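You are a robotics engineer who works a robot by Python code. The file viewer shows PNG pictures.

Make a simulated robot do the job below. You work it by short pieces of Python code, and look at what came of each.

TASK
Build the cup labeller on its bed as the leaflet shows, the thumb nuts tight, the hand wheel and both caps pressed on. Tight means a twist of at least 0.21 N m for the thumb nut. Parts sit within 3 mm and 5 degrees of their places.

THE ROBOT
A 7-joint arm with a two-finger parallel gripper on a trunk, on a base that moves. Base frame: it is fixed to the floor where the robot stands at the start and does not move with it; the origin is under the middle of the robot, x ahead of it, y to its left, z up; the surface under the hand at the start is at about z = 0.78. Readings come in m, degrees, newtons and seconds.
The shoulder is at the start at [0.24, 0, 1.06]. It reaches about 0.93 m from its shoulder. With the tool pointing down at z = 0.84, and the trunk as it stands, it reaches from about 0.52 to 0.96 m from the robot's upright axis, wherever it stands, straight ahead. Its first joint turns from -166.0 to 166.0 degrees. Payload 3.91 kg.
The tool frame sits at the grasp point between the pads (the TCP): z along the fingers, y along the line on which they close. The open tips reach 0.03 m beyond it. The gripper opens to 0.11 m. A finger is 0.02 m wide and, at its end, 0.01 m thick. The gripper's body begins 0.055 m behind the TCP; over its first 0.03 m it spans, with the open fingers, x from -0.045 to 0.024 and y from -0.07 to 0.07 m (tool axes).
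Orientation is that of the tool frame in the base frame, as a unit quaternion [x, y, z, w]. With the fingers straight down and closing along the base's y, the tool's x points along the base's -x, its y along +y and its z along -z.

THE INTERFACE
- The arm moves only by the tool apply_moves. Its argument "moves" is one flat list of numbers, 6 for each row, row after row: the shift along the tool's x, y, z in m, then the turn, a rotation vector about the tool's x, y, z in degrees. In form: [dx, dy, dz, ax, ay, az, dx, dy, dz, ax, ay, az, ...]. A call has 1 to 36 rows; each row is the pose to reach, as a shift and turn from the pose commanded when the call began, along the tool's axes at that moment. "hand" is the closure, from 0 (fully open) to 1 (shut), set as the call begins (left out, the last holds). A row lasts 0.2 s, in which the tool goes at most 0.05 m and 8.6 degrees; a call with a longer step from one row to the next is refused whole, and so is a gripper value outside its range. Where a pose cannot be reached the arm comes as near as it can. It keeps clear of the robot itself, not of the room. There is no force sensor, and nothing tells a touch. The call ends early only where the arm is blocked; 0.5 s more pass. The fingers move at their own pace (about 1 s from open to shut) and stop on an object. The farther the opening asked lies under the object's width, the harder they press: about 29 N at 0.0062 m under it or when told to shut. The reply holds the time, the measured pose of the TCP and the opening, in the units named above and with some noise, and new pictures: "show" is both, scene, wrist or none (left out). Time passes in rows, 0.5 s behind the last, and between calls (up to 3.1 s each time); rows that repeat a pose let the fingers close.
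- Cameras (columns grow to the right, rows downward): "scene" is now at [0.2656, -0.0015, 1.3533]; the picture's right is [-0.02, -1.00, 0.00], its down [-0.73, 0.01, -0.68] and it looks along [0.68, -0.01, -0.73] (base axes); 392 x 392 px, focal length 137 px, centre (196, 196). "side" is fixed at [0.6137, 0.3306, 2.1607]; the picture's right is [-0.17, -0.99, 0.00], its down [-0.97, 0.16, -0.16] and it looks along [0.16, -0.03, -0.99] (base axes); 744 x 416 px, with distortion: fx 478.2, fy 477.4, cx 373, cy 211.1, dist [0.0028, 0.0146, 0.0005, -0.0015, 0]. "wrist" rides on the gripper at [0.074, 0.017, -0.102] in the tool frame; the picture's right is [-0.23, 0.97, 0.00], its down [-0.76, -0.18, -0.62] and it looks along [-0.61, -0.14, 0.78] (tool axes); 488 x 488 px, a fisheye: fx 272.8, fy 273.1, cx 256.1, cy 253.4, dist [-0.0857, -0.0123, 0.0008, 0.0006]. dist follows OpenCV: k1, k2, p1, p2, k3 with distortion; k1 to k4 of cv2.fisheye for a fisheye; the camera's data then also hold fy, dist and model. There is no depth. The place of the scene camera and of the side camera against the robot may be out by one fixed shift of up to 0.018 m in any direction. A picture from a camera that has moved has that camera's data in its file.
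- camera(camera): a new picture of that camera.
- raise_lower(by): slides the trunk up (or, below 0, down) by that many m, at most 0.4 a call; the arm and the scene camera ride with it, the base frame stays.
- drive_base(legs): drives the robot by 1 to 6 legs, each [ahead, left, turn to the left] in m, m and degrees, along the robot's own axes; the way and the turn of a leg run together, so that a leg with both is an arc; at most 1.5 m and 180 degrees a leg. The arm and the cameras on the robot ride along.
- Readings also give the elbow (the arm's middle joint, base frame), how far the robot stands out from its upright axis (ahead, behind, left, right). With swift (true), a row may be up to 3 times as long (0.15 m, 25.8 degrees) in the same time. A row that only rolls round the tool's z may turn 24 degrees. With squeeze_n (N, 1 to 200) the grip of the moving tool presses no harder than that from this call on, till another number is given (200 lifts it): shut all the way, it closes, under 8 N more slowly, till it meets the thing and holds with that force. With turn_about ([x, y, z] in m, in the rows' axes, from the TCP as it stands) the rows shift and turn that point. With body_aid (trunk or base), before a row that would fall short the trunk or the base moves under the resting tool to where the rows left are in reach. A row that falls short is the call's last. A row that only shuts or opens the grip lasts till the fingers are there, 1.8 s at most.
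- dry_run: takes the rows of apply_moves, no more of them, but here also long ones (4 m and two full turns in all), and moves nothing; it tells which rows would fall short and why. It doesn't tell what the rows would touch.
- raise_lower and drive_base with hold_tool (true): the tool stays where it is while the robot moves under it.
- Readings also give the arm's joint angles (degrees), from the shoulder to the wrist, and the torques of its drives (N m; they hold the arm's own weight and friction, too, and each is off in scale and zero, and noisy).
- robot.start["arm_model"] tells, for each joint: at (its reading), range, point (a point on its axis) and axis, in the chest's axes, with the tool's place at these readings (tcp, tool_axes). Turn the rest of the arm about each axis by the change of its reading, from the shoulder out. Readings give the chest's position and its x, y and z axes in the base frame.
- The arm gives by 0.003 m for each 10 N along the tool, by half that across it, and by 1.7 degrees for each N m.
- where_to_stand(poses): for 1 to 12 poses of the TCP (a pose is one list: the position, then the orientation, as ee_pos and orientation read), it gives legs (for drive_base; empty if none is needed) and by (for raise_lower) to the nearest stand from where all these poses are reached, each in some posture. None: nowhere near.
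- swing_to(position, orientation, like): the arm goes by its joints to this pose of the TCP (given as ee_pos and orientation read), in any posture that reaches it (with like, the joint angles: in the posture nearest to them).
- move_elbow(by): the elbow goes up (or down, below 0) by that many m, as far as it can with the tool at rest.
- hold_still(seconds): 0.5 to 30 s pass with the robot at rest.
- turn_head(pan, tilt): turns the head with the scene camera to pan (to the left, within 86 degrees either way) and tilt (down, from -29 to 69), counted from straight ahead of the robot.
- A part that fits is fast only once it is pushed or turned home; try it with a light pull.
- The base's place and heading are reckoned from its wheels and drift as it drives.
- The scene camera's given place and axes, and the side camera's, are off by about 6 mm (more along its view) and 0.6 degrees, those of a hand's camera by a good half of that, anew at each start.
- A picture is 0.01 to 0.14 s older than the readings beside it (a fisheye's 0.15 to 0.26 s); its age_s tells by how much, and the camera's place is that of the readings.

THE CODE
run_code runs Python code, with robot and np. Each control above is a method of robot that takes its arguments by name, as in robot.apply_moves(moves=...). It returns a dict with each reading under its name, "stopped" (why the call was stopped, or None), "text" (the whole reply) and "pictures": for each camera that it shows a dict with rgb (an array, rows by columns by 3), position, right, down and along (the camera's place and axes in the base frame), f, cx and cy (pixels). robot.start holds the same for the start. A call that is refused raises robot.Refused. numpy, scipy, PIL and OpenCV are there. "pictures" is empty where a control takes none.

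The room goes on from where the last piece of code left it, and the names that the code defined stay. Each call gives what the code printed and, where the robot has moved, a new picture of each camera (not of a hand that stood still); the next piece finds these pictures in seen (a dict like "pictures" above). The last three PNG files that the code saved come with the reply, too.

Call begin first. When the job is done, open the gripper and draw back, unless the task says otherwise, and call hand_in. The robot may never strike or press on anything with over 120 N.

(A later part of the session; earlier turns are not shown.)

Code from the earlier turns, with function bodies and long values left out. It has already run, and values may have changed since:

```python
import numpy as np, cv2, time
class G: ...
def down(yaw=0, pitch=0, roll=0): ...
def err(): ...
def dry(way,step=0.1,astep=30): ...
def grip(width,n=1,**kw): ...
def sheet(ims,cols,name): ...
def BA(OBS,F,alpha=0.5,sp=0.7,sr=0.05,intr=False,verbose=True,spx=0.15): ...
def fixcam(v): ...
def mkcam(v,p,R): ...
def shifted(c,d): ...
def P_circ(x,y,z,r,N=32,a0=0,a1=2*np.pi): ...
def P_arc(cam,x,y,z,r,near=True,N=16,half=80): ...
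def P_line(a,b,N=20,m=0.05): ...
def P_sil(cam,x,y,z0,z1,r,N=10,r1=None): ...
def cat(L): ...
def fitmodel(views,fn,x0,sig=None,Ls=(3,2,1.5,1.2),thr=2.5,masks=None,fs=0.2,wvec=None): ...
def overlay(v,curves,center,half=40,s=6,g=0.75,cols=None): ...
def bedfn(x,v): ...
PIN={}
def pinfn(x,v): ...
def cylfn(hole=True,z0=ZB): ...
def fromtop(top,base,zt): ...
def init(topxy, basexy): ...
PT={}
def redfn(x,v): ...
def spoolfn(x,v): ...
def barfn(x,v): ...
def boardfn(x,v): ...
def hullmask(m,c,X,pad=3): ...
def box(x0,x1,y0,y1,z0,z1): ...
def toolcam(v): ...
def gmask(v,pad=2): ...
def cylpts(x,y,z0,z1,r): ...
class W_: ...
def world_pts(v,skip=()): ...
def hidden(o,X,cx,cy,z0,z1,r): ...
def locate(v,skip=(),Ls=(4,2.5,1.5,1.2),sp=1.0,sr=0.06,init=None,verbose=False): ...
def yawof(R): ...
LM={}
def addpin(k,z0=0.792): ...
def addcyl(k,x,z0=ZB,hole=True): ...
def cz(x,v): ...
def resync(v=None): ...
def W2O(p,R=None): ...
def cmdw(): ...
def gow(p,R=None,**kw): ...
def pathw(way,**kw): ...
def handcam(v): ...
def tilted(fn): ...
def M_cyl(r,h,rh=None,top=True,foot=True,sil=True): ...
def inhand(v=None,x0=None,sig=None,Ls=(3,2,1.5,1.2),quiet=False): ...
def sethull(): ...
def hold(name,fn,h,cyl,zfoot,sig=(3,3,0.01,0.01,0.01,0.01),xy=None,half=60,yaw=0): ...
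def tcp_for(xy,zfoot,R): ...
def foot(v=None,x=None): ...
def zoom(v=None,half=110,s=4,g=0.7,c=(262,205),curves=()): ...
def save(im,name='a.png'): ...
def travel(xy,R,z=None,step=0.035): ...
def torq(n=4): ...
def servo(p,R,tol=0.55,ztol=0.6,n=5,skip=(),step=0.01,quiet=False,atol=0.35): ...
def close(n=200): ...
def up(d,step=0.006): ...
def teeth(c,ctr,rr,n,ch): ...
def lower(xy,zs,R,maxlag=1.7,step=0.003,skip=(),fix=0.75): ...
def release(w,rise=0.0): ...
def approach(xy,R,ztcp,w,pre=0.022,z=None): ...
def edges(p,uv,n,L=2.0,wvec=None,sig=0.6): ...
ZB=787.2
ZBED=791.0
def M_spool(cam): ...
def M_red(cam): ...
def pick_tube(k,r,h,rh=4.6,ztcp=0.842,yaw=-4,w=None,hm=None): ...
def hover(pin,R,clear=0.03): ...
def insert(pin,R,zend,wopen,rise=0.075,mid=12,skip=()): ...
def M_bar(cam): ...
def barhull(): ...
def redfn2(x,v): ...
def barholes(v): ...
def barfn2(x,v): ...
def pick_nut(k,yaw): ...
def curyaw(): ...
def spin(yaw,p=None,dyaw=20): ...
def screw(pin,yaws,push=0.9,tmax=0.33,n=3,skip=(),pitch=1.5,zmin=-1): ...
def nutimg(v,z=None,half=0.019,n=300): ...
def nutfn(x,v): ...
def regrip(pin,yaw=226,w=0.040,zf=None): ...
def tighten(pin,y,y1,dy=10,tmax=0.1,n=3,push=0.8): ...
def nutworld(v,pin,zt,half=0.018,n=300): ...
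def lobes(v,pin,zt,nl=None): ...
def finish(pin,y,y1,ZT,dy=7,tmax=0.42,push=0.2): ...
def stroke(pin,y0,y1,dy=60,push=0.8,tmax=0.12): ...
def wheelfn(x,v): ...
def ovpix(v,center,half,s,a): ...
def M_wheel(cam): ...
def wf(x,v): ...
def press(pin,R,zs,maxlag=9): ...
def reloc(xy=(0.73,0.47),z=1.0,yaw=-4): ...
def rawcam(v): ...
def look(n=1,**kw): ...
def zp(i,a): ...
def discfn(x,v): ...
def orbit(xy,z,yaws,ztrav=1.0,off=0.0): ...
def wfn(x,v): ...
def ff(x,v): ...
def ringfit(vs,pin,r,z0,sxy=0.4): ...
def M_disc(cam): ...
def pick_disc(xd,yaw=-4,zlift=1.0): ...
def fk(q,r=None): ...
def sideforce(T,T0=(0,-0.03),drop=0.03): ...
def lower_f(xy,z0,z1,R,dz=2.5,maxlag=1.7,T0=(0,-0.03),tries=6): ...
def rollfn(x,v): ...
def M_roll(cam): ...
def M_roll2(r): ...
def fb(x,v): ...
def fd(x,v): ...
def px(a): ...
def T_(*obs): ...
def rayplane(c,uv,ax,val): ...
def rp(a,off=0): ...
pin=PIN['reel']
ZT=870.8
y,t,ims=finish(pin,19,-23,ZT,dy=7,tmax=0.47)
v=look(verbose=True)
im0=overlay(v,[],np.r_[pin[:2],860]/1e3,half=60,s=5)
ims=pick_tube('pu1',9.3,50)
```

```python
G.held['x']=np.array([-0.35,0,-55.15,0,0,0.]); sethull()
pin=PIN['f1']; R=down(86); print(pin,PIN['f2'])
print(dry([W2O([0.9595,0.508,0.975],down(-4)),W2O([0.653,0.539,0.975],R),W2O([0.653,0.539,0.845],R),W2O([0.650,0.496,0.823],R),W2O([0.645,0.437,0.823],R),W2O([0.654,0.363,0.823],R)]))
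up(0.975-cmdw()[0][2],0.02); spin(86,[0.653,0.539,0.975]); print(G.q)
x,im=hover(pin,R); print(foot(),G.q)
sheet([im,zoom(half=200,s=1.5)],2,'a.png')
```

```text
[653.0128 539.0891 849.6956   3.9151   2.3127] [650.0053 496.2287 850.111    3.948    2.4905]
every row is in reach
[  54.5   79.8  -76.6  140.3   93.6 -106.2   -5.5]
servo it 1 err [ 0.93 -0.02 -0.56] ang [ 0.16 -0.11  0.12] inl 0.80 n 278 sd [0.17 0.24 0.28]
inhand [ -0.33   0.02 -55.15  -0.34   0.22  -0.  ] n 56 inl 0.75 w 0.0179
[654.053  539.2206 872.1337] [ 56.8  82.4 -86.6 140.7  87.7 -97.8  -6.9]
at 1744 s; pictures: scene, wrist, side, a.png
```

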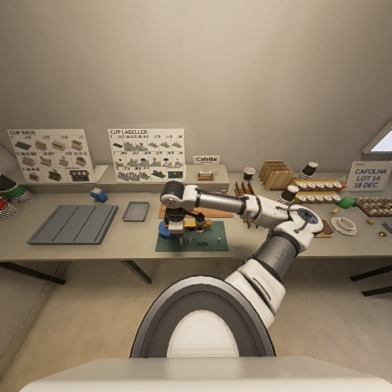

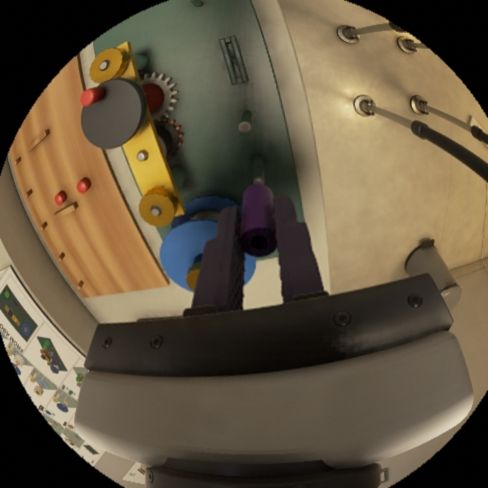

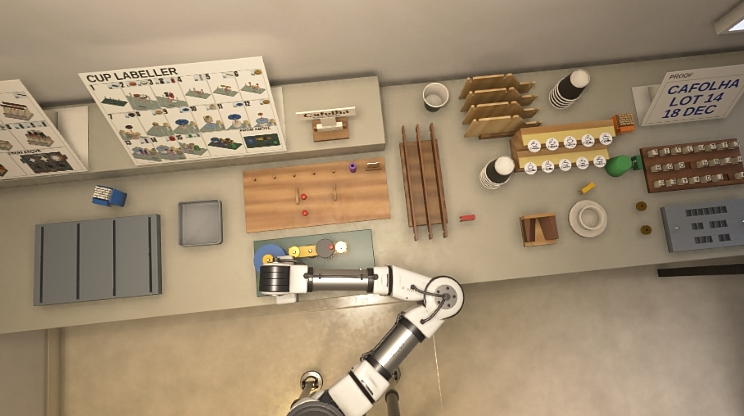

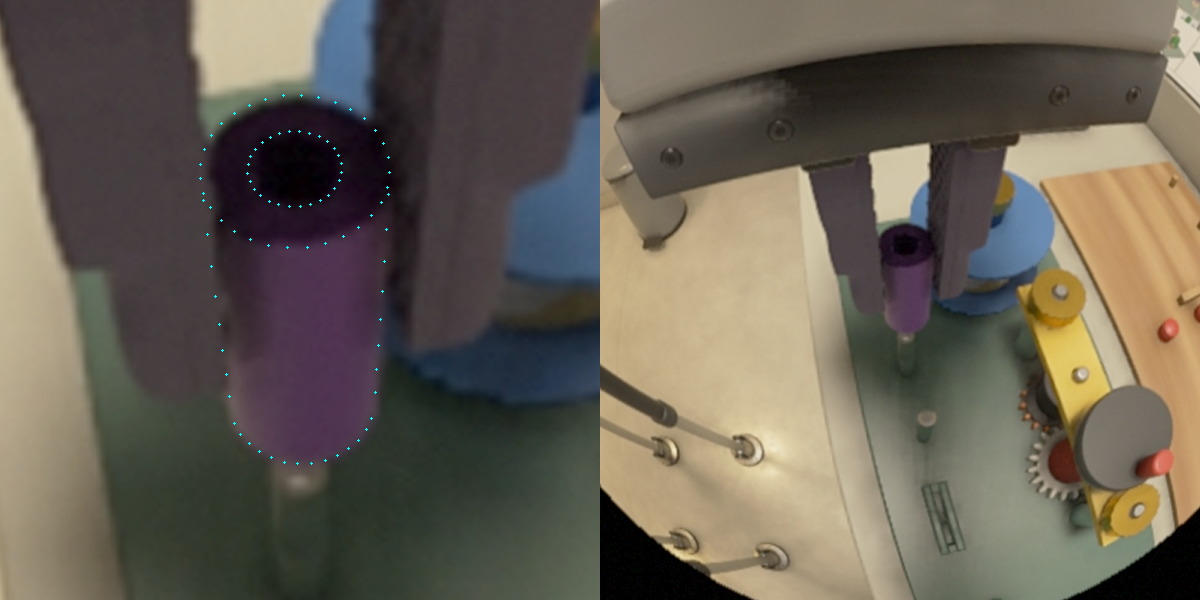

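```python
ok,ims=insert(pin,R,ZBED+0.3,0.030,rise=0.075); print(ok,ZBED)
sheet(ims,3,'a.png')
```

```text
servo it 1 err [0.09 0.22 0.33] ang [ 0.29 -0.13  0.12] inl 0.79 n 255 sd [0.15 0.21 0.24]
foot z 849.7 err [0.13 0.38 0.84] ang [ 0.19 -0.1   0.13] w 0.0179 tq [ 0.22 11.19  7.32  0.67 -0.06 -0.02 -0.06] inl 0.79
foot z 846.7 err [0.23 0.31 0.91] ang [ 0.23 -0.03  0.12] w 0.0179 tq [ 0.44 11.24  7.51  1.31 -0.06 -0.01 -0.04] inl 0.85
foot z 842.7 err [0.4  0.08 0.4 ] ang [ 0.31 -0.15  0.09] w 0.0179 tq [ 0.38 11.76  7.3   0.7   0.05  0.02 -0.06] inl 0.82
foot z 830.7 err [-0.7  -0.12  1.84] ang [ 0.17 -0.21  0.16] w 0.0179 tq [-0.13 10.64  6.81  1.91  0.27  0.08 -0.05] inl 0.83
LAG
False 791.0
at 1751 s; pictures: scene, wrist, side, a.png
```

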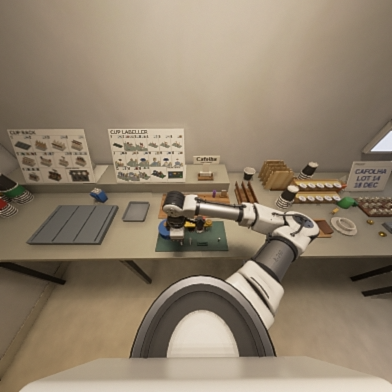

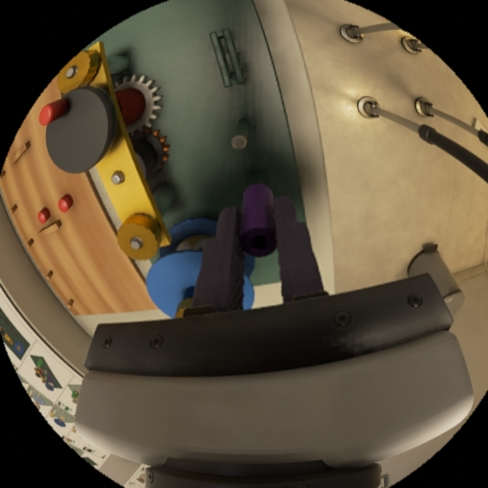

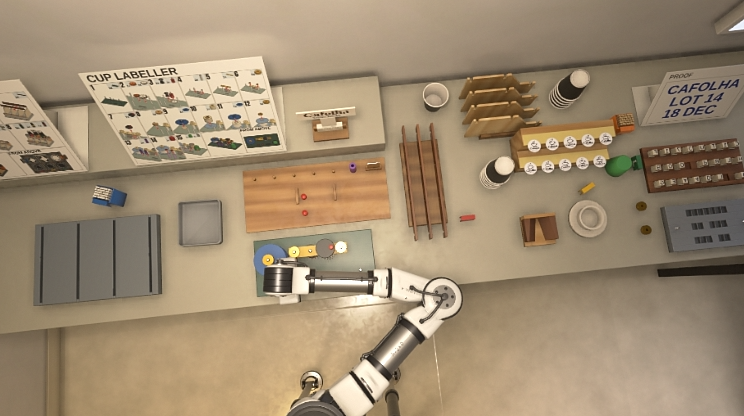

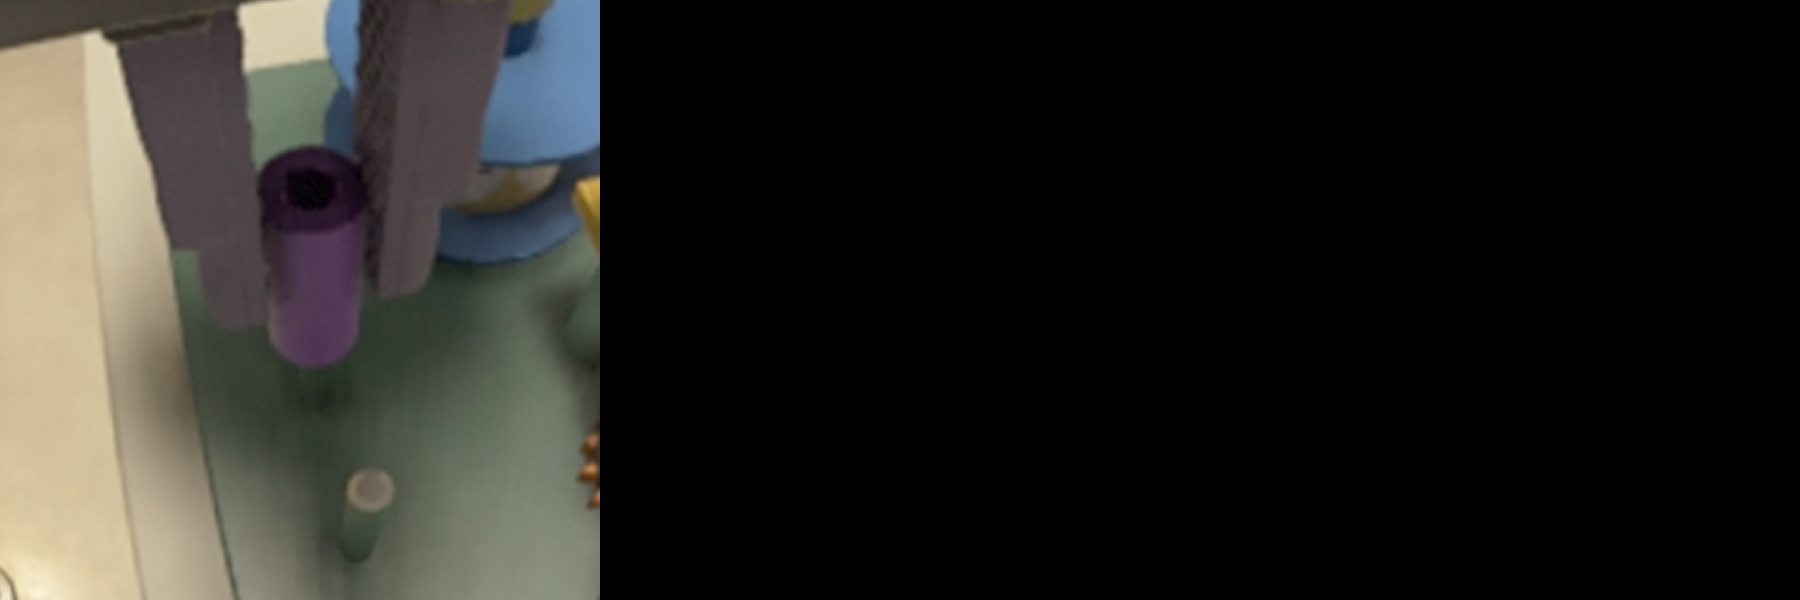

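```python
G.cp=G.cp+np.array([0,0,0.0006])
ok,xy=lower_f(pin[:2]+[0.4,0],829,ZBED+0.3,R,dz=5,T0=(-0.02,-0.02)); print(ok,foot())
save(zoom(half=100,s=4))
```

```text
z 829.0 aim [653.41 539.09] err [-0.72  0.25  1.33] F [ 0.5 -2.8] inl 0.81
z 829.0 aim [653.52 538.53] err [-0.85  0.51  1.34] F [-0.  -0.3] inl 0.82
z 824.0 aim [653.52 538.53] err [-0.7   0.65  0.29] F [-0.1  0.1] inl 0.81
z 819.0 aim [653.52 538.53] err [-0.23  0.51  0.14] F [0.1 0. ] inl 0.80
z 814.0 aim [653.52 538.53] err [-0.32  0.67 -0.48] F [-0.1  0.2] inl 0.84
z 809.0 aim [653.52 538.53] err [-0.38  0.49  0.13] F [ 0.1 -0.1] inl 0.74
z 804.0 aim [653.52 538.53] err [-0.15  0.69  0.3 ] F [-0.  -0.1] inl 0.77
z 799.0 aim [653.52 538.53] err [-0.47  0.73 -0.02] F [-0.1  0.1] inl 0.75
z 794.0 aim [653.52 538.53] err [-0.23  0.82  0.58] F [0.  0.2] inl 0.75
z 791.3 aim [653.52 538.53] err [-0.33  0.04  0.73] F [ 0.1 -0.2] inl 0.71
True [653.1867 538.7632 792.0318]
at 1773 s; pictures: scene, wrist, side, a.png
```

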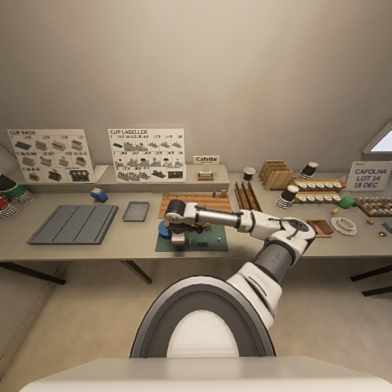

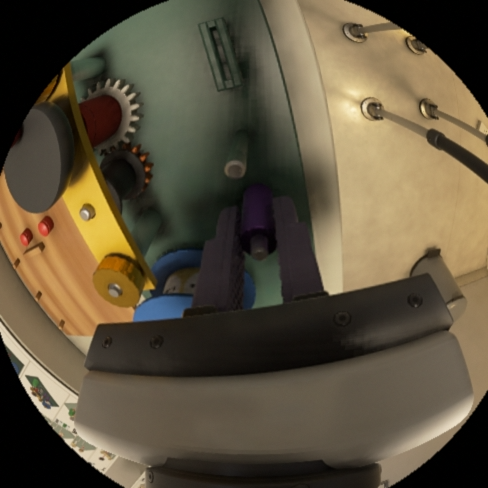

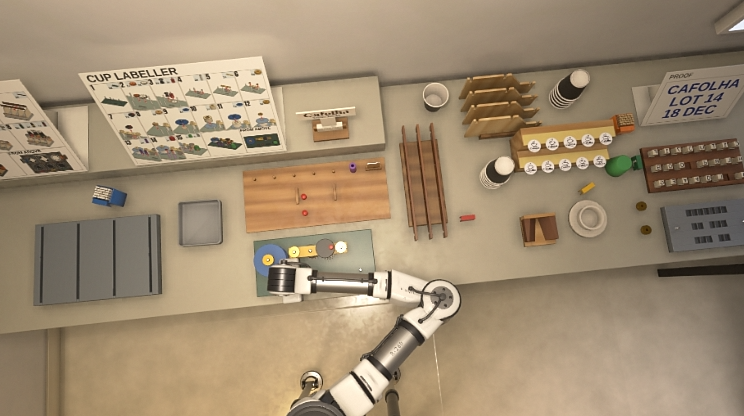

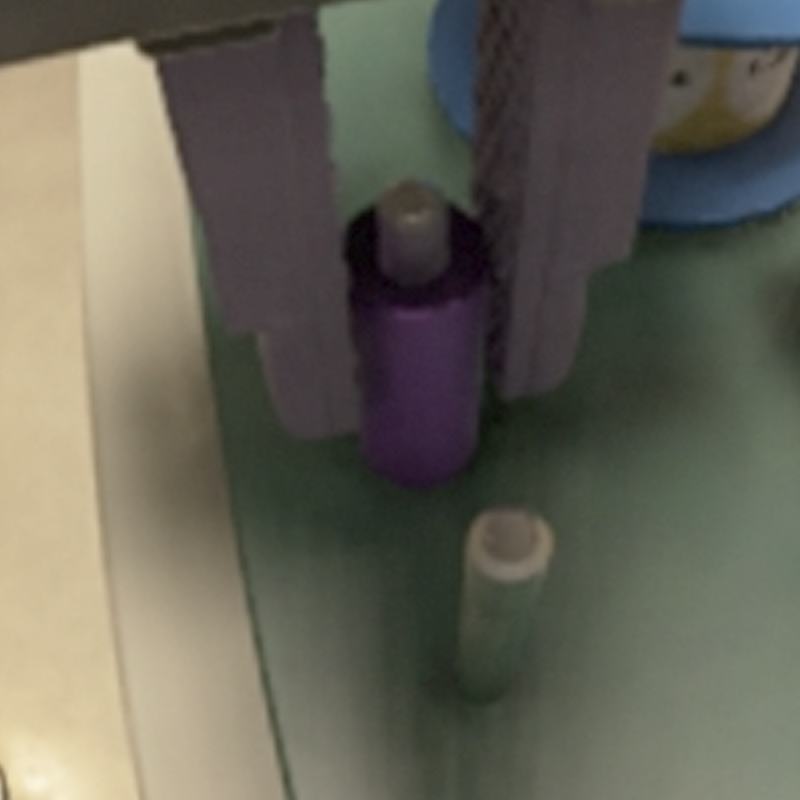

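```python
release(0.030); del LM['pin_f1']; SL=[look(verbose=True)]; up(0.03,0.008); SL.append(look(verbose=True)); up(0.04,0.012); v=look(verbose=True); SL.append(v)
x,info=fitmodel(SL,tilted(M_cyl(9.25,50,None)),[pin[0],pin[1],791,0,0,0],sig=(1,1,2,0.3,0.3,0.01)); print(x.round(2),info['inl'])
addcyl('roller1',[x[0],x[1],x[2]+50,9.25,4.6],z0=ZBED,hole=False)
im0=overlay(v,[tilted(M_cyl(9.25,50,None))(x,v)],np.r_[pin[:2],820]/1e3,half=60,s=5)
up(0.97-cmdw()[0][2],0.02); spin(-4,[0.85,0.36,0.97]); look(verbose=True); resync(); PL=[G.v]
spin(-4,[0.947,0.3345,0.95]); PL.append(look(verbose=True))
sheet([im0,zoom(half=200,s=1.5)],2,'a.png')
```

```text
loc [653.2  538.95 847.18] corr [-0.17 -0.91  0.25 -0.01  0.05 -0.01] n 178 / 195 inl 0.74 sd [0.12 0.22 0.18]
loc [653.07 539.98 876.53] corr [ 0.28 -0.   -0.24 -0.01  0.04  0.  ] n 180 / 210 inl 0.79 sd [0.13 0.2  0.22]
loc [653.71 539.78 915.46] corr [-0.42 -0.13  0.43  0.01  0.06  0.01] n 248 / 255 inl 0.86 sd [0.15 0.22 0.24]
[652.86 538.1  793.94   0.77  -0.09   0.  ] 0.6625766871165644
loc [850.32 362.92 968.45] corr [-0.19  0.28  0.04 -0.03 -0.02 -0.  ] n 344 / 367 inl 0.79 sd [0.22 0.21 0.2 ]
loc [947.58 333.49 952.16] corr [ 0.12 -0.19  0.31 -0.01 -0.02 -0.03] n 257 / 278 inl 0.67 sd [0.22 0.21 0.27]
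at 1785 s; pictures: scene, wrist, side, a.png
```

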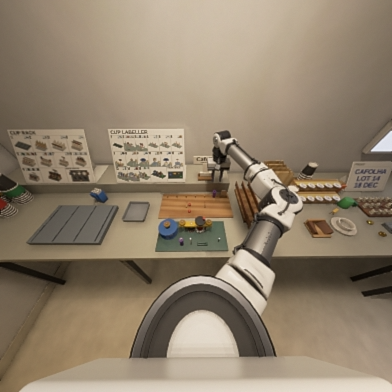

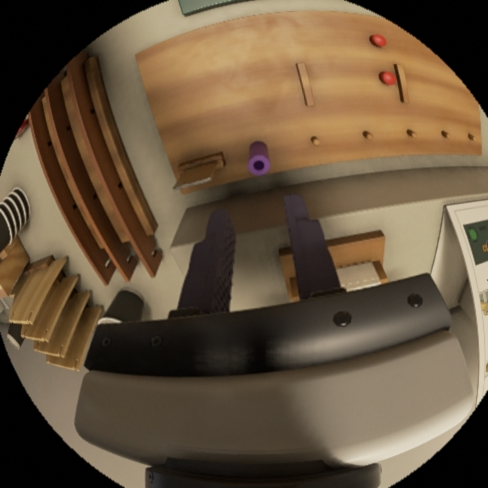

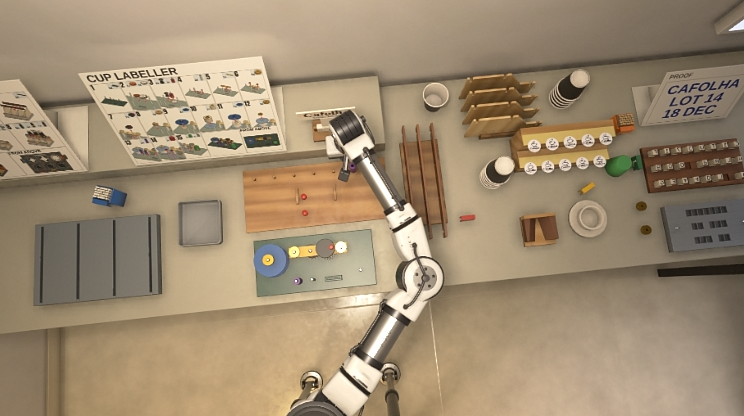

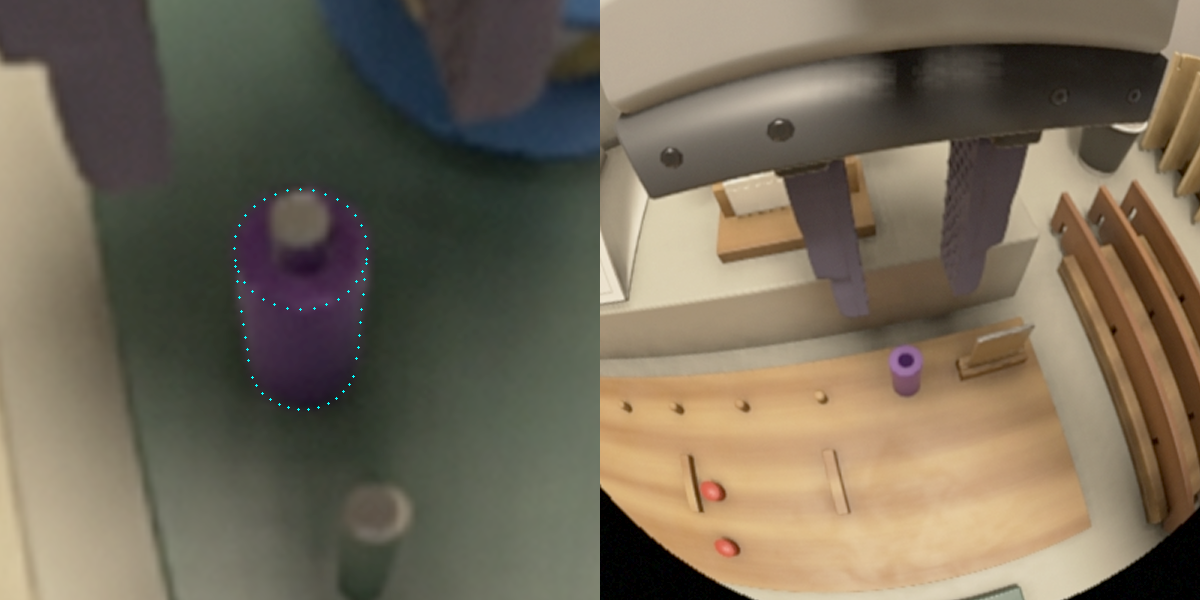

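```python
LM['roller1']=dict(fn=lambda v:P_circ(0.653,0.539,0.841,0.001,3),cyl=[(0.653,0.539,0.791,0.841,0.0095),(0.653,0.539,0.791,0.85,0.004)])
resync(); ims=pick_tube('pu2',9.3,50); PL.append(G.v); xe=G.held['x'].copy(); x2,_=inhand(quiet=True)
G.held['x']=np.array([(xe[0]+x2[0])/2,0,xe[2],0,0,0.]); sethull(); print(G.held['x'])
pin=PIN['f2']; R=down(86)
up(0.985-cmdw()[0][2],0.02); spin(86,[0.650,0.496,0.985]); 
x,im=hover(pin,R); print(foot(),G.q)
sheet(ims+[im,zoom(half=200,s=1.5)],2,'a.png')
```

```text
servo it 2 err [-0.75  0.02  0.42] ang [-0.03 -0.29 -0.15] inl 0.70 n 165 sd [0.17 0.13 0.21]
servo it 0 err [-0.17  0.01  0.26] ang [-0.1  -0.3  -0.07] inl 0.57 n 139 sd [0.16 0.11 0.18]
closed w 0.0182 []
loc [947.37 334.5  842.27] corr [-0.13  0.02 -0.33  0.02 -0.01 -0.  ] n 72 / 78 inl 0.74 sd [0.26 0.23 0.21]
expected in hand [ -0.52   0.05 -55.07]
inhand [  0.02   0.06 -55.07  -0.8    0.58  -0.  ] n 57 inl 0.74 w 0.0182
loc [947.51 335.25 922.05] corr [ 0.14 -0.22 -0.07 -0.   -0.   -0.02] n 151 / 161 inl 0.68 sd [0.26 0.27 0.26]
inhand [  0.35   0.11 -55.07  -0.05  -0.22   0.  ] n 60 inl 0.78 w 0.0182
[ -0.0844   0.     -55.0705   0.       0.       0.    ]
servo it 2 err [ 0.26 -0.23 -0.58] ang [-0.18  0.14  0.04] inl 0.86 n 276 sd [0.15 0.26 0.24]
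inhand [  0.14  -0.13 -55.07  -0.66   0.08   0.  ] n 57 inl 0.82 w 0.0182
[650.132  495.8275 872.5344] [ 65.7  80.6 -90.  141.9  84.1 -97.5 -14.6]
at 1804 s; pictures: scene, wrist, side, a.png
```

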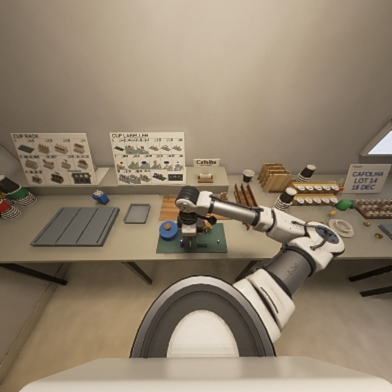

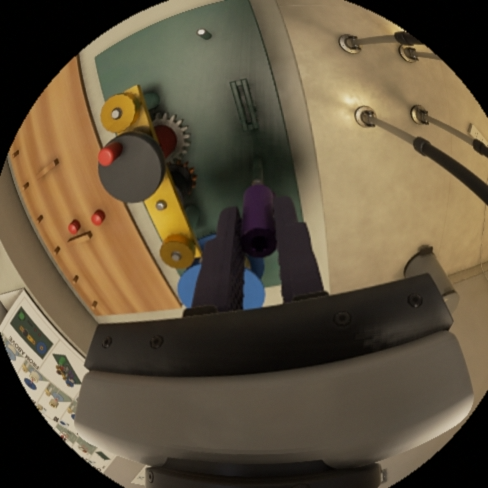

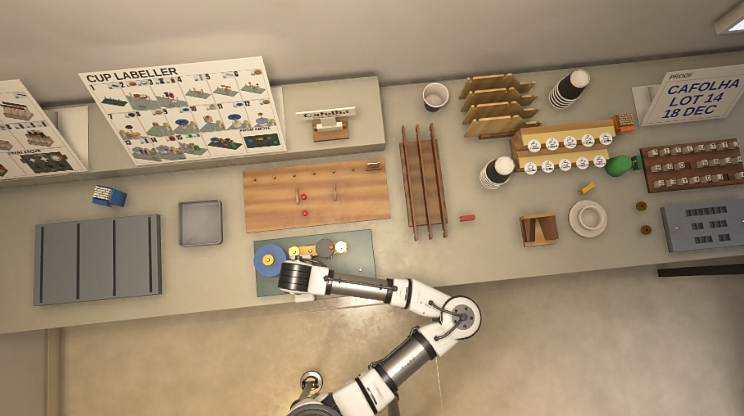

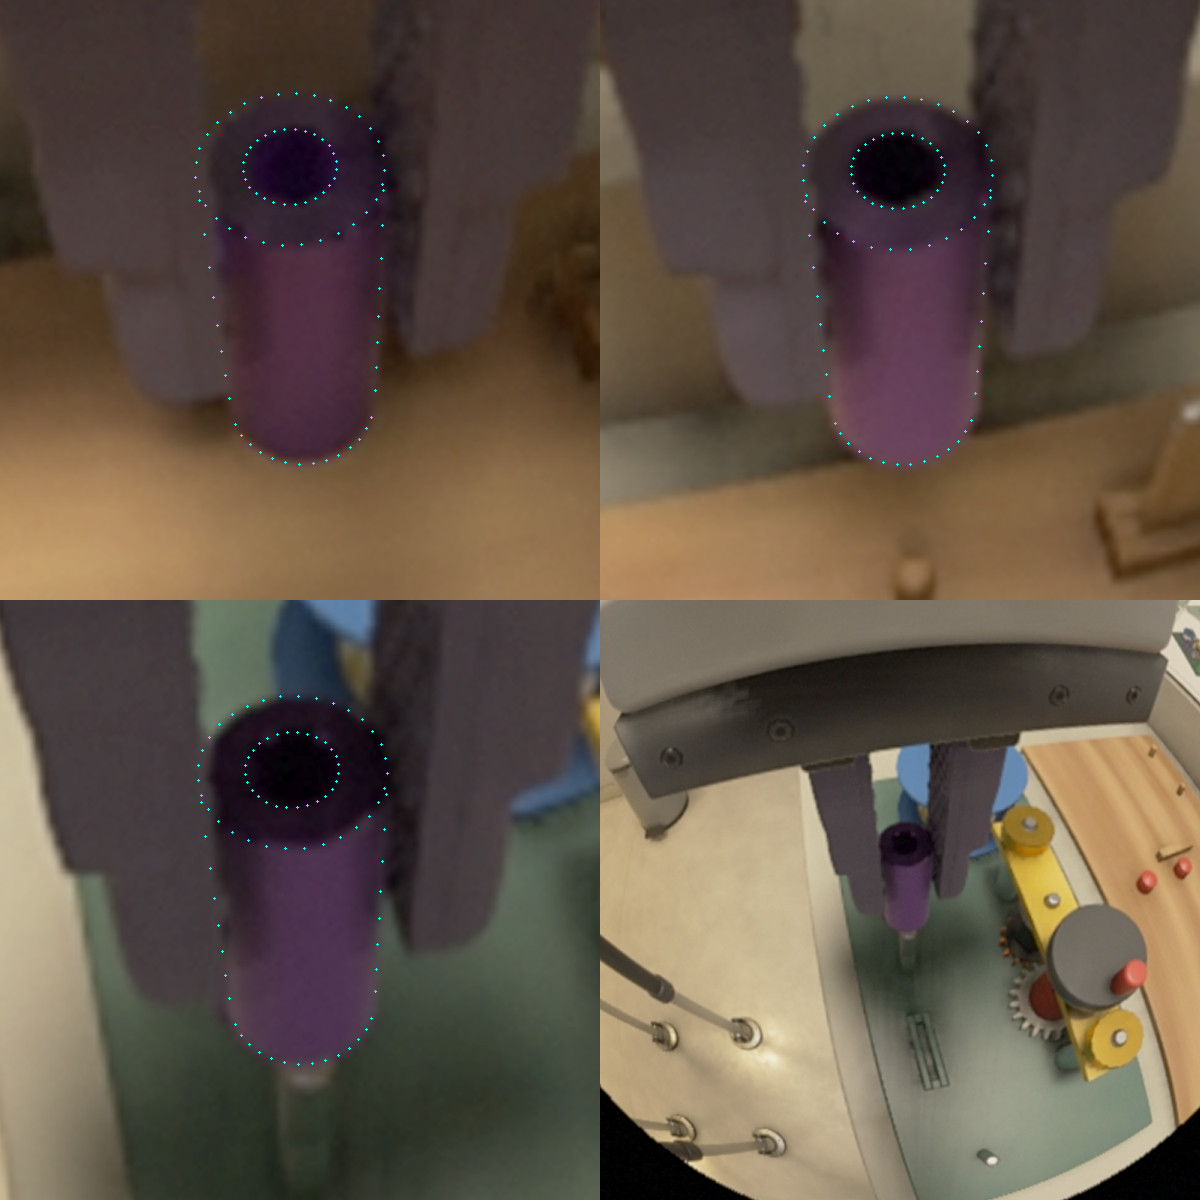

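```python
G.held['x'][0]=0.05
servo(tcp_for(pin[:2],pin[2]+3,R),R,step=0.006); SL.append(G.v)
ok,xy=lower_f(pin[:2],pin[2],ZBED+0.3,R,dz=lambda z:3 if z>840 else 6,T0=(-0.02,-0.02)); print(ok,foot())
im0=zoom(half=100,s=3)
if ok:
    release(0.030); del LM['pin_f2']; SL.append(look(verbose=True)); up(0.03,0.008); SL.append(look(verbose=True)); up(0.04,0.012); SL.append(look(verbose=True))
    LM['roller2']=dict(fn=lambda v:P_circ(0.650,0.4962,0.841,0.001,3),cyl=[(0.650,0.4962,0.791,0.841,0.0095),(0.650,0.4962,0.791,0.85,0.004)])
sheet([im0,zoom(half=150,s=2)],2,'a.png')
```

```text
servo it 2 err [-0.13 -0.54  0.01] ang [-0.13  0.04  0.06] inl 0.82 n 237 sd [0.15 0.26 0.25]
z 850.1 aim [650.01 496.23] err [ 0.03 -0.39  0.11] F [0.  0.1] inl 0.86
z 847.1 aim [650.01 496.23] err [-0.01  0.47  0.36] F [-0.1  0.2] inl 0.83
z 844.1 aim [650.01 496.23] err [0.05 0.09 0.75] F [0.  0.1] inl 0.87
z 841.1 aim [650.01 496.23] err [ 0.09 -0.16  0.77] F [-0.1  0.3] inl 0.83
z 838.1 aim [650.01 496.23] err [0.09 0.09 0.51] F [0.  0.1] inl 0.83
z 832.1 aim [650.01 496.23] err [ 0.05 -0.13  0.68] F [0.  0.3] inl 0.84
z 826.1 aim [650.01 496.23] err [ 0.08 -0.   -0.04] F [-0.  0.] inl 0.79
z 820.1 aim [650.01 496.23] err [ 0.84  0.39 -0.16] F [-0.1 -0. ] inl 0.80
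z 814.1 aim [650.01 496.23] err [0.74 0.19 0.2 ] F [-0.   0.3] inl 0.80
z 808.1 aim [650.01 496.23] err [0.75 0.16 0.63] F [ 0.2 -0. ] inl 0.72
z 802.1 aim [650.01 496.23] err [ 0.68 -0.09  1.01] F [-0.  0.] inl 0.74
z 796.1 aim [650.01 496.23] err [ 0.42 -0.18  1.11] F [-0.1 -0. ] inl 0.56
z 791.3 aim [650.01 496.23] err [-0.35  0.02  0.65] F [0.8 0.1] inl 0.63
True [649.5941 496.1052 791.9516]
loc [649.66 496.21 847.04] corr [ 0.5   1.02  0.09  0.    0.06 -0.03] n 118 / 129 inl 0.70 sd [0.12 0.24 0.21]
loc [650.36 496.01 877.11] corr [-0.44  1.16  0.67  0.    0.06 -0.03] n 168 / 196 inl 0.83 sd [0.13 0.24 0.22]
loc [649.81 496.79 916.99] corr [ 0.23  0.13  0.93 -0.03  0.05  0.02] n 231 / 241 inl 0.86 sd [0.15 0.26 0.23]
at 1841 s; pictures: scene, wrist, side, a.png
```

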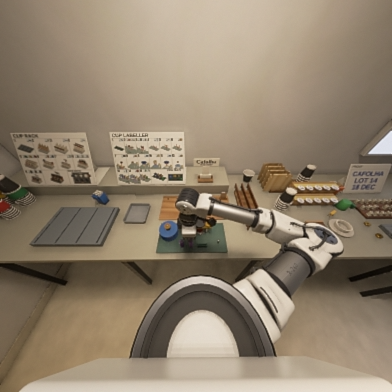

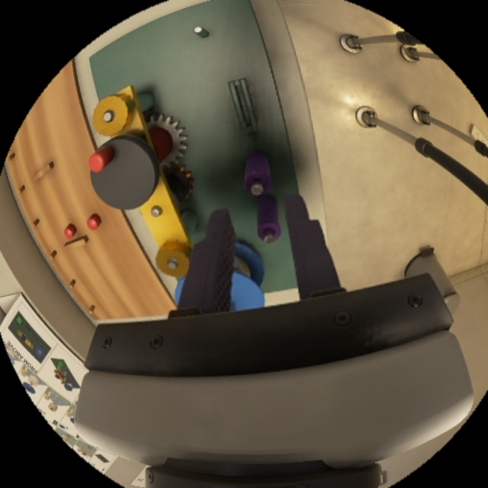

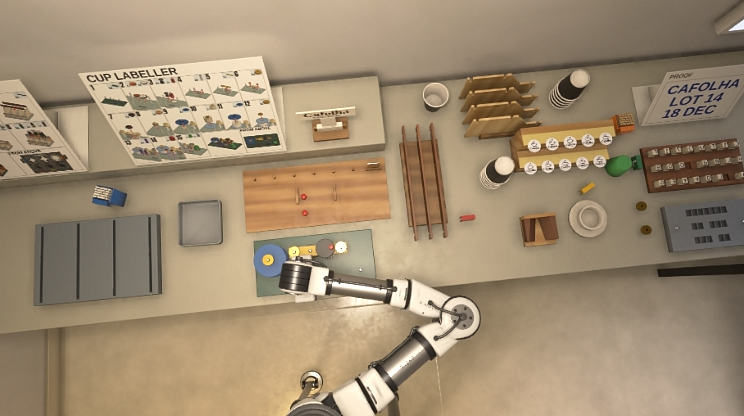

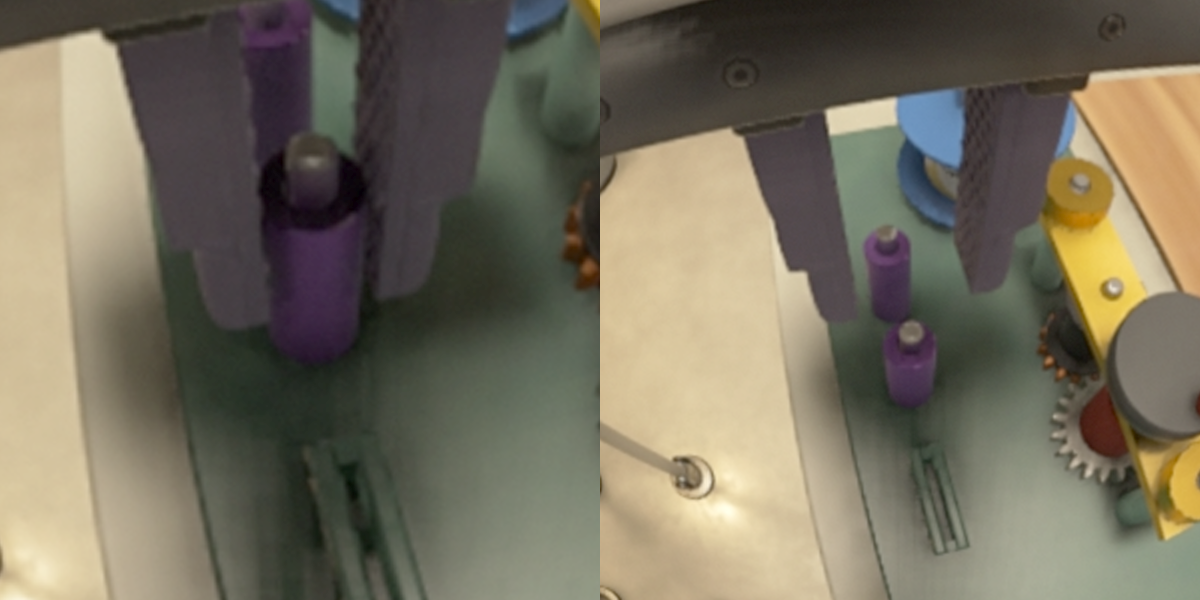

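```python
up(0.935-cmdw()[0][2],0.012); grip(0.07); RV=[]
for y,c in ((26,(0.655,0.48)),(-34,(0.665,0.47)),(-70,(0.655,0.45)),(146,(0.65,0.48)),(190,(0.645,0.47))):
    spin(y,[c[0],c[1],0.935]); RV.append(look(verbose=True))
XR={}
for k in ('f1','f2'):
    p=PIN[k]; x,info=fitmodel(RV+SL[-1:],tilted(M_cyl(9.25,50,None,foot=False)),[p[0],p[1],791,0,0,0],sig=(1,1,2,0.3,0.3,0.01)); print(k,x.round(2),info['inl']); XR[k]=x
sheet([overlay(v,[tilted(M_cyl(9.25,50,None))(XR[k],v) for k in XR],(0.65,0.485,0.81),half=100,s=3) for v in RV+SL[-1:]],3,'a.png')
```

```text
loc [654.39 480.81 935.73] corr [-0.3   0.44  0.63 -0.03 -0.   -0.01] n 200 / 215 inl 0.91 sd [0.19 0.26 0.22]
loc [664.61 469.93 935.02] corr [ 0.47  0.06 -0.38  0.02 -0.    0.02] n 164 / 172 inl 0.78 sd [0.2  0.26 0.22]
loc [654.97 449.6  934.86] corr [ 0.53  0.11 -1.27  0.02  0.07  0.04] n 265 / 270 inl 0.80 sd [0.17 0.26 0.22]
loc [650.19 480.57 935.64] corr [-0.08 -0.32 -0.33 -0.02  0.07 -0.01] n 286 / 296 inl 0.86 sd [0.19 0.24 0.19]
loc [644.42 471.12 935.78] corr [ 1.05  0.99  0.65  0.04  0.02 -0.01] n 247 / 253 inl 0.85 sd [0.18 0.28 0.17]
f1 [653.13 539.25 791.25   0.04   0.03  -0.  ] 0.574468085106383
f2 [649.51 496.32 791.39   0.59  -0.28   0.  ] 0.6124031007751938
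at 1860 s; pictures: scene, wrist, side, a.png
```

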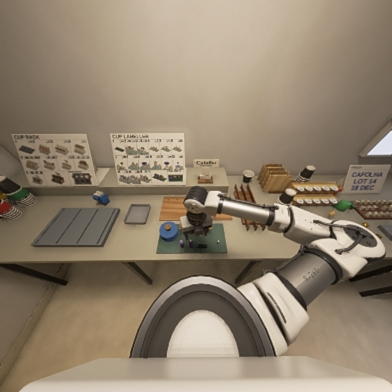

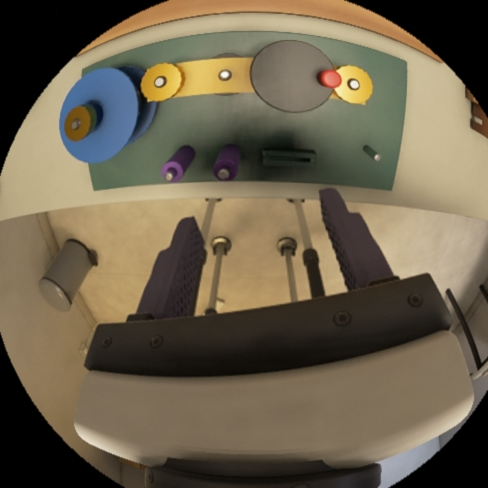

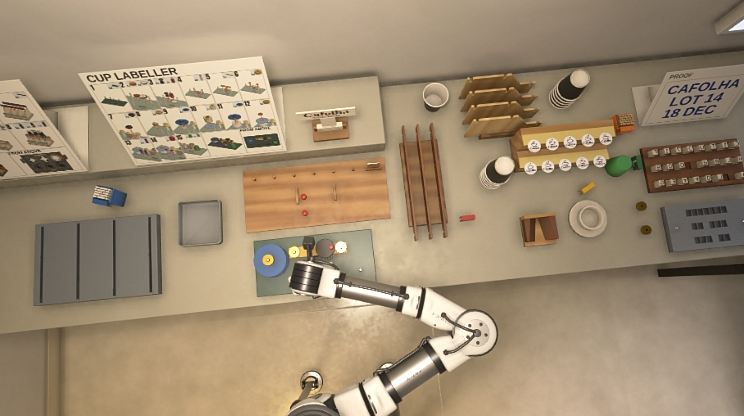

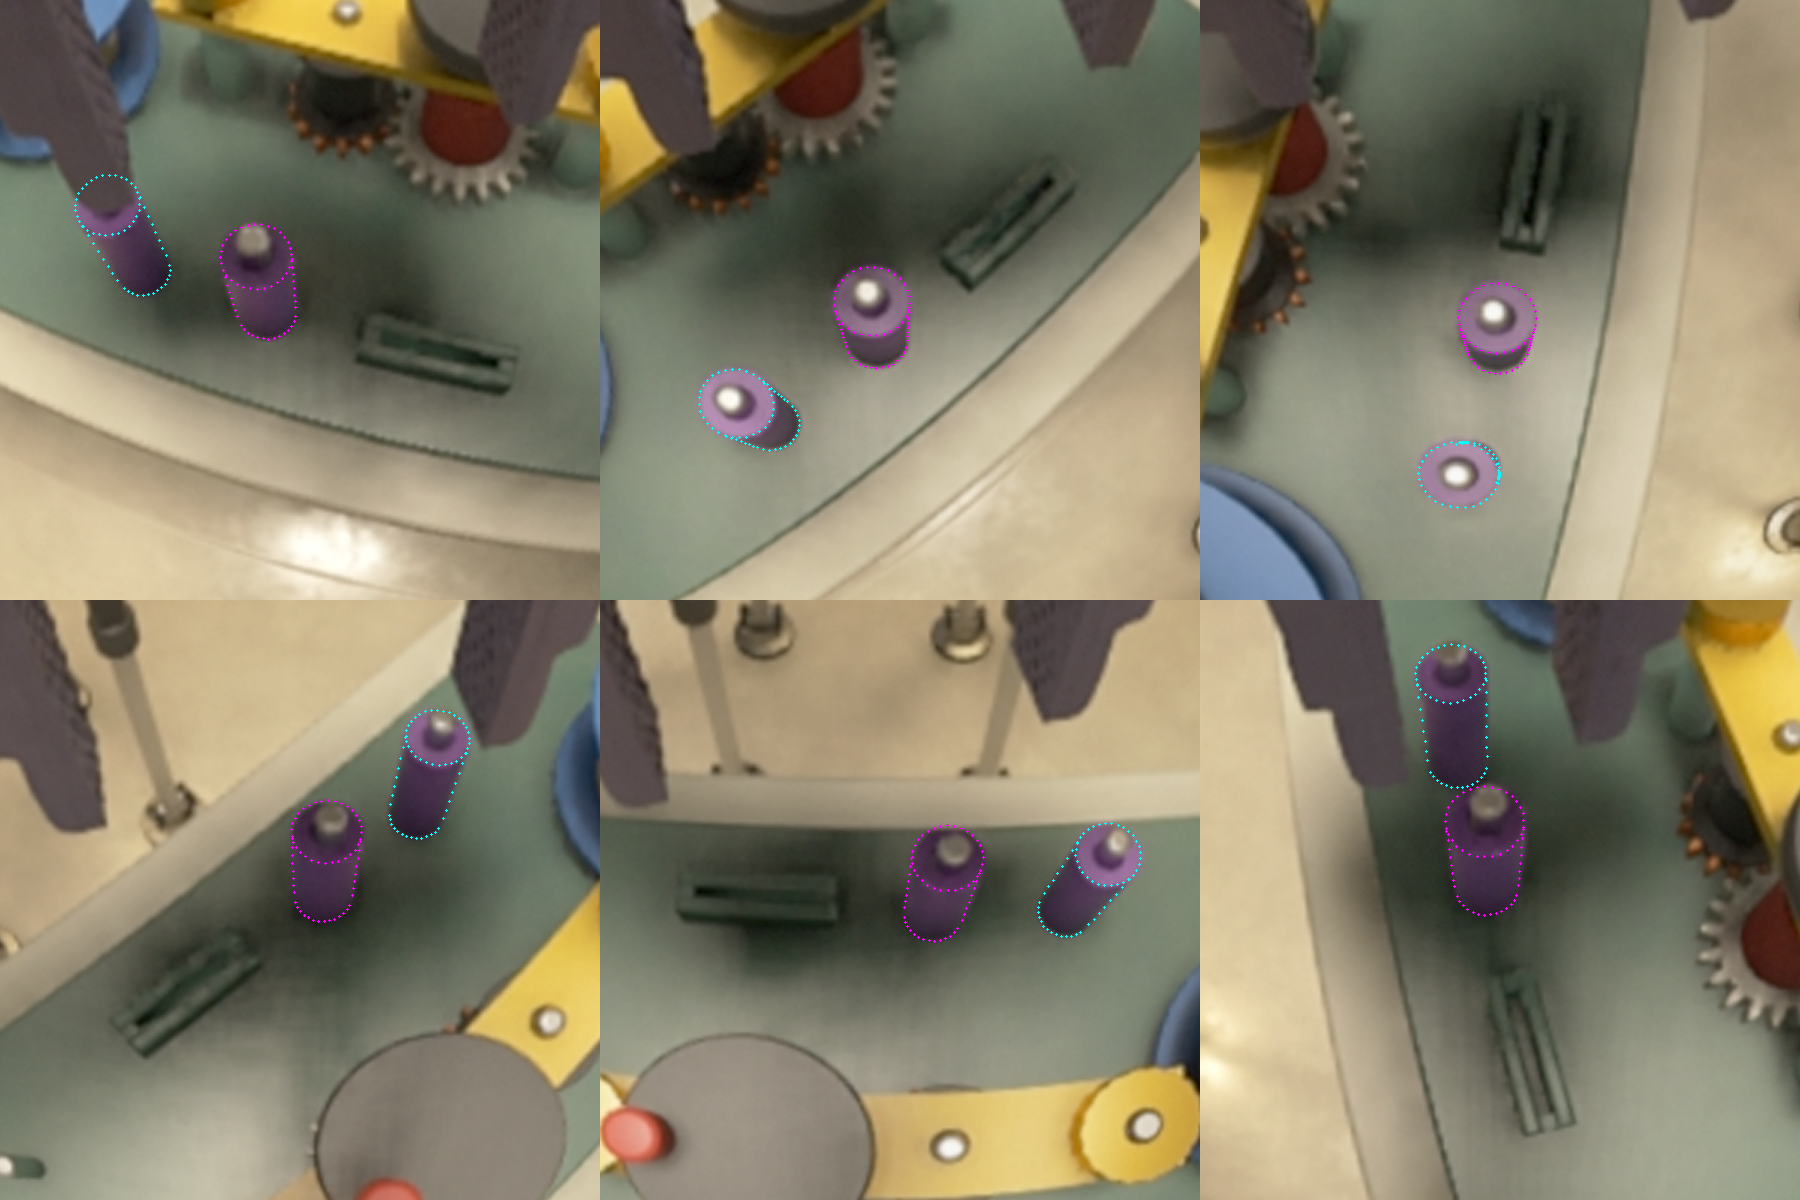

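```python
for k,n in (('f1','roller1'),('f2','roller2')):
    x=XR[k]; cx,cy=(x[:2]+50*np.radians([x[4],-x[3]]))/1e3
    LM[n]=dict(fn=lambda v,cx=cx,cy=cy:cat([P_sil(v['position'],cx,cy,0.815,0.839,0.00925,8),P_arc(v['position'],cx,cy,0.8412,0.00925,False,10,70)]),cyl=[(cx,cy,0.791,0.841,0.0095),(cx,cy,0.791,0.85,0.004)])
up(0.96-cmdw()[0][2],0.015); spin(146,[0.75,0.49,0.96]); spin(146,[0.862,0.492,0.93]); print(G.q,G.r['elbow'])
KV=[]
for y in (146,26,86):
    spin(y,[0.862,0.492,0.885]); KV.append(look(verbose=True))
print(PT['cap1'],PT['cap2'])
def capfn(x,v):
    cx,cy,zt,r=np.array(x)/1e3; cam=v['position']
    return cat([P_arc(cam,cx,cy,zt,r,False,20,85),P_sil(cam,cx,cy,ZB/1e3+0.001,zt-0.001,r,6),P_arc(cam,cx,cy,ZB/1e3,r,True,16,75)])
XC={}
for k in ('cap1','cap2'):
    XC[k],info=fitmodel(KV,capfn,PT[k][:4]); print(k,XC[k].round(2),info['inl'])
sheet([overlay(v,[capfn(XC[k],v)],np.r_[XC[k][:2],793]/1e3,half=25,s=10) for k in XC for v in KV],3,'a.png')
```

```text
[ 45.7  86.6 -89.8 100.8  86.5 -90.8 -95.4] [0.6017, 0.2299, 1.1311]
loc [861.37 492.3  883.53] corr [-1.09 -0.97  0.18 -0.01  0.05  0.01] n 261 / 278 inl 0.82 sd [0.14 0.15 0.16]
loc [862.74 491.82 885.44] corr [0.48 0.15 0.22 0.03 0.03 0.01] n 250 / 270 inl 0.73 sd [0.13 0.14 0.17]
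loc [861.27 492.74 885.49] corr [-0.05  0.53  0.51 -0.01  0.01 -0.02] n 207 / 234 inl 0.77 sd [0.13 0.16 0.17]
[843.2181 493.3082 800.123    7.7375   4.3   ] [891.5933 489.1064 799.6922   7.8507   4.3   ]
cap1 [843.26 493.41 799.66   7.84] 0.7692307692307693
cap2 [891.36 489.02 800.58   7.7 ] 0.7938931297709924
at 1872 s; pictures: scene, wrist, side, a.png
```

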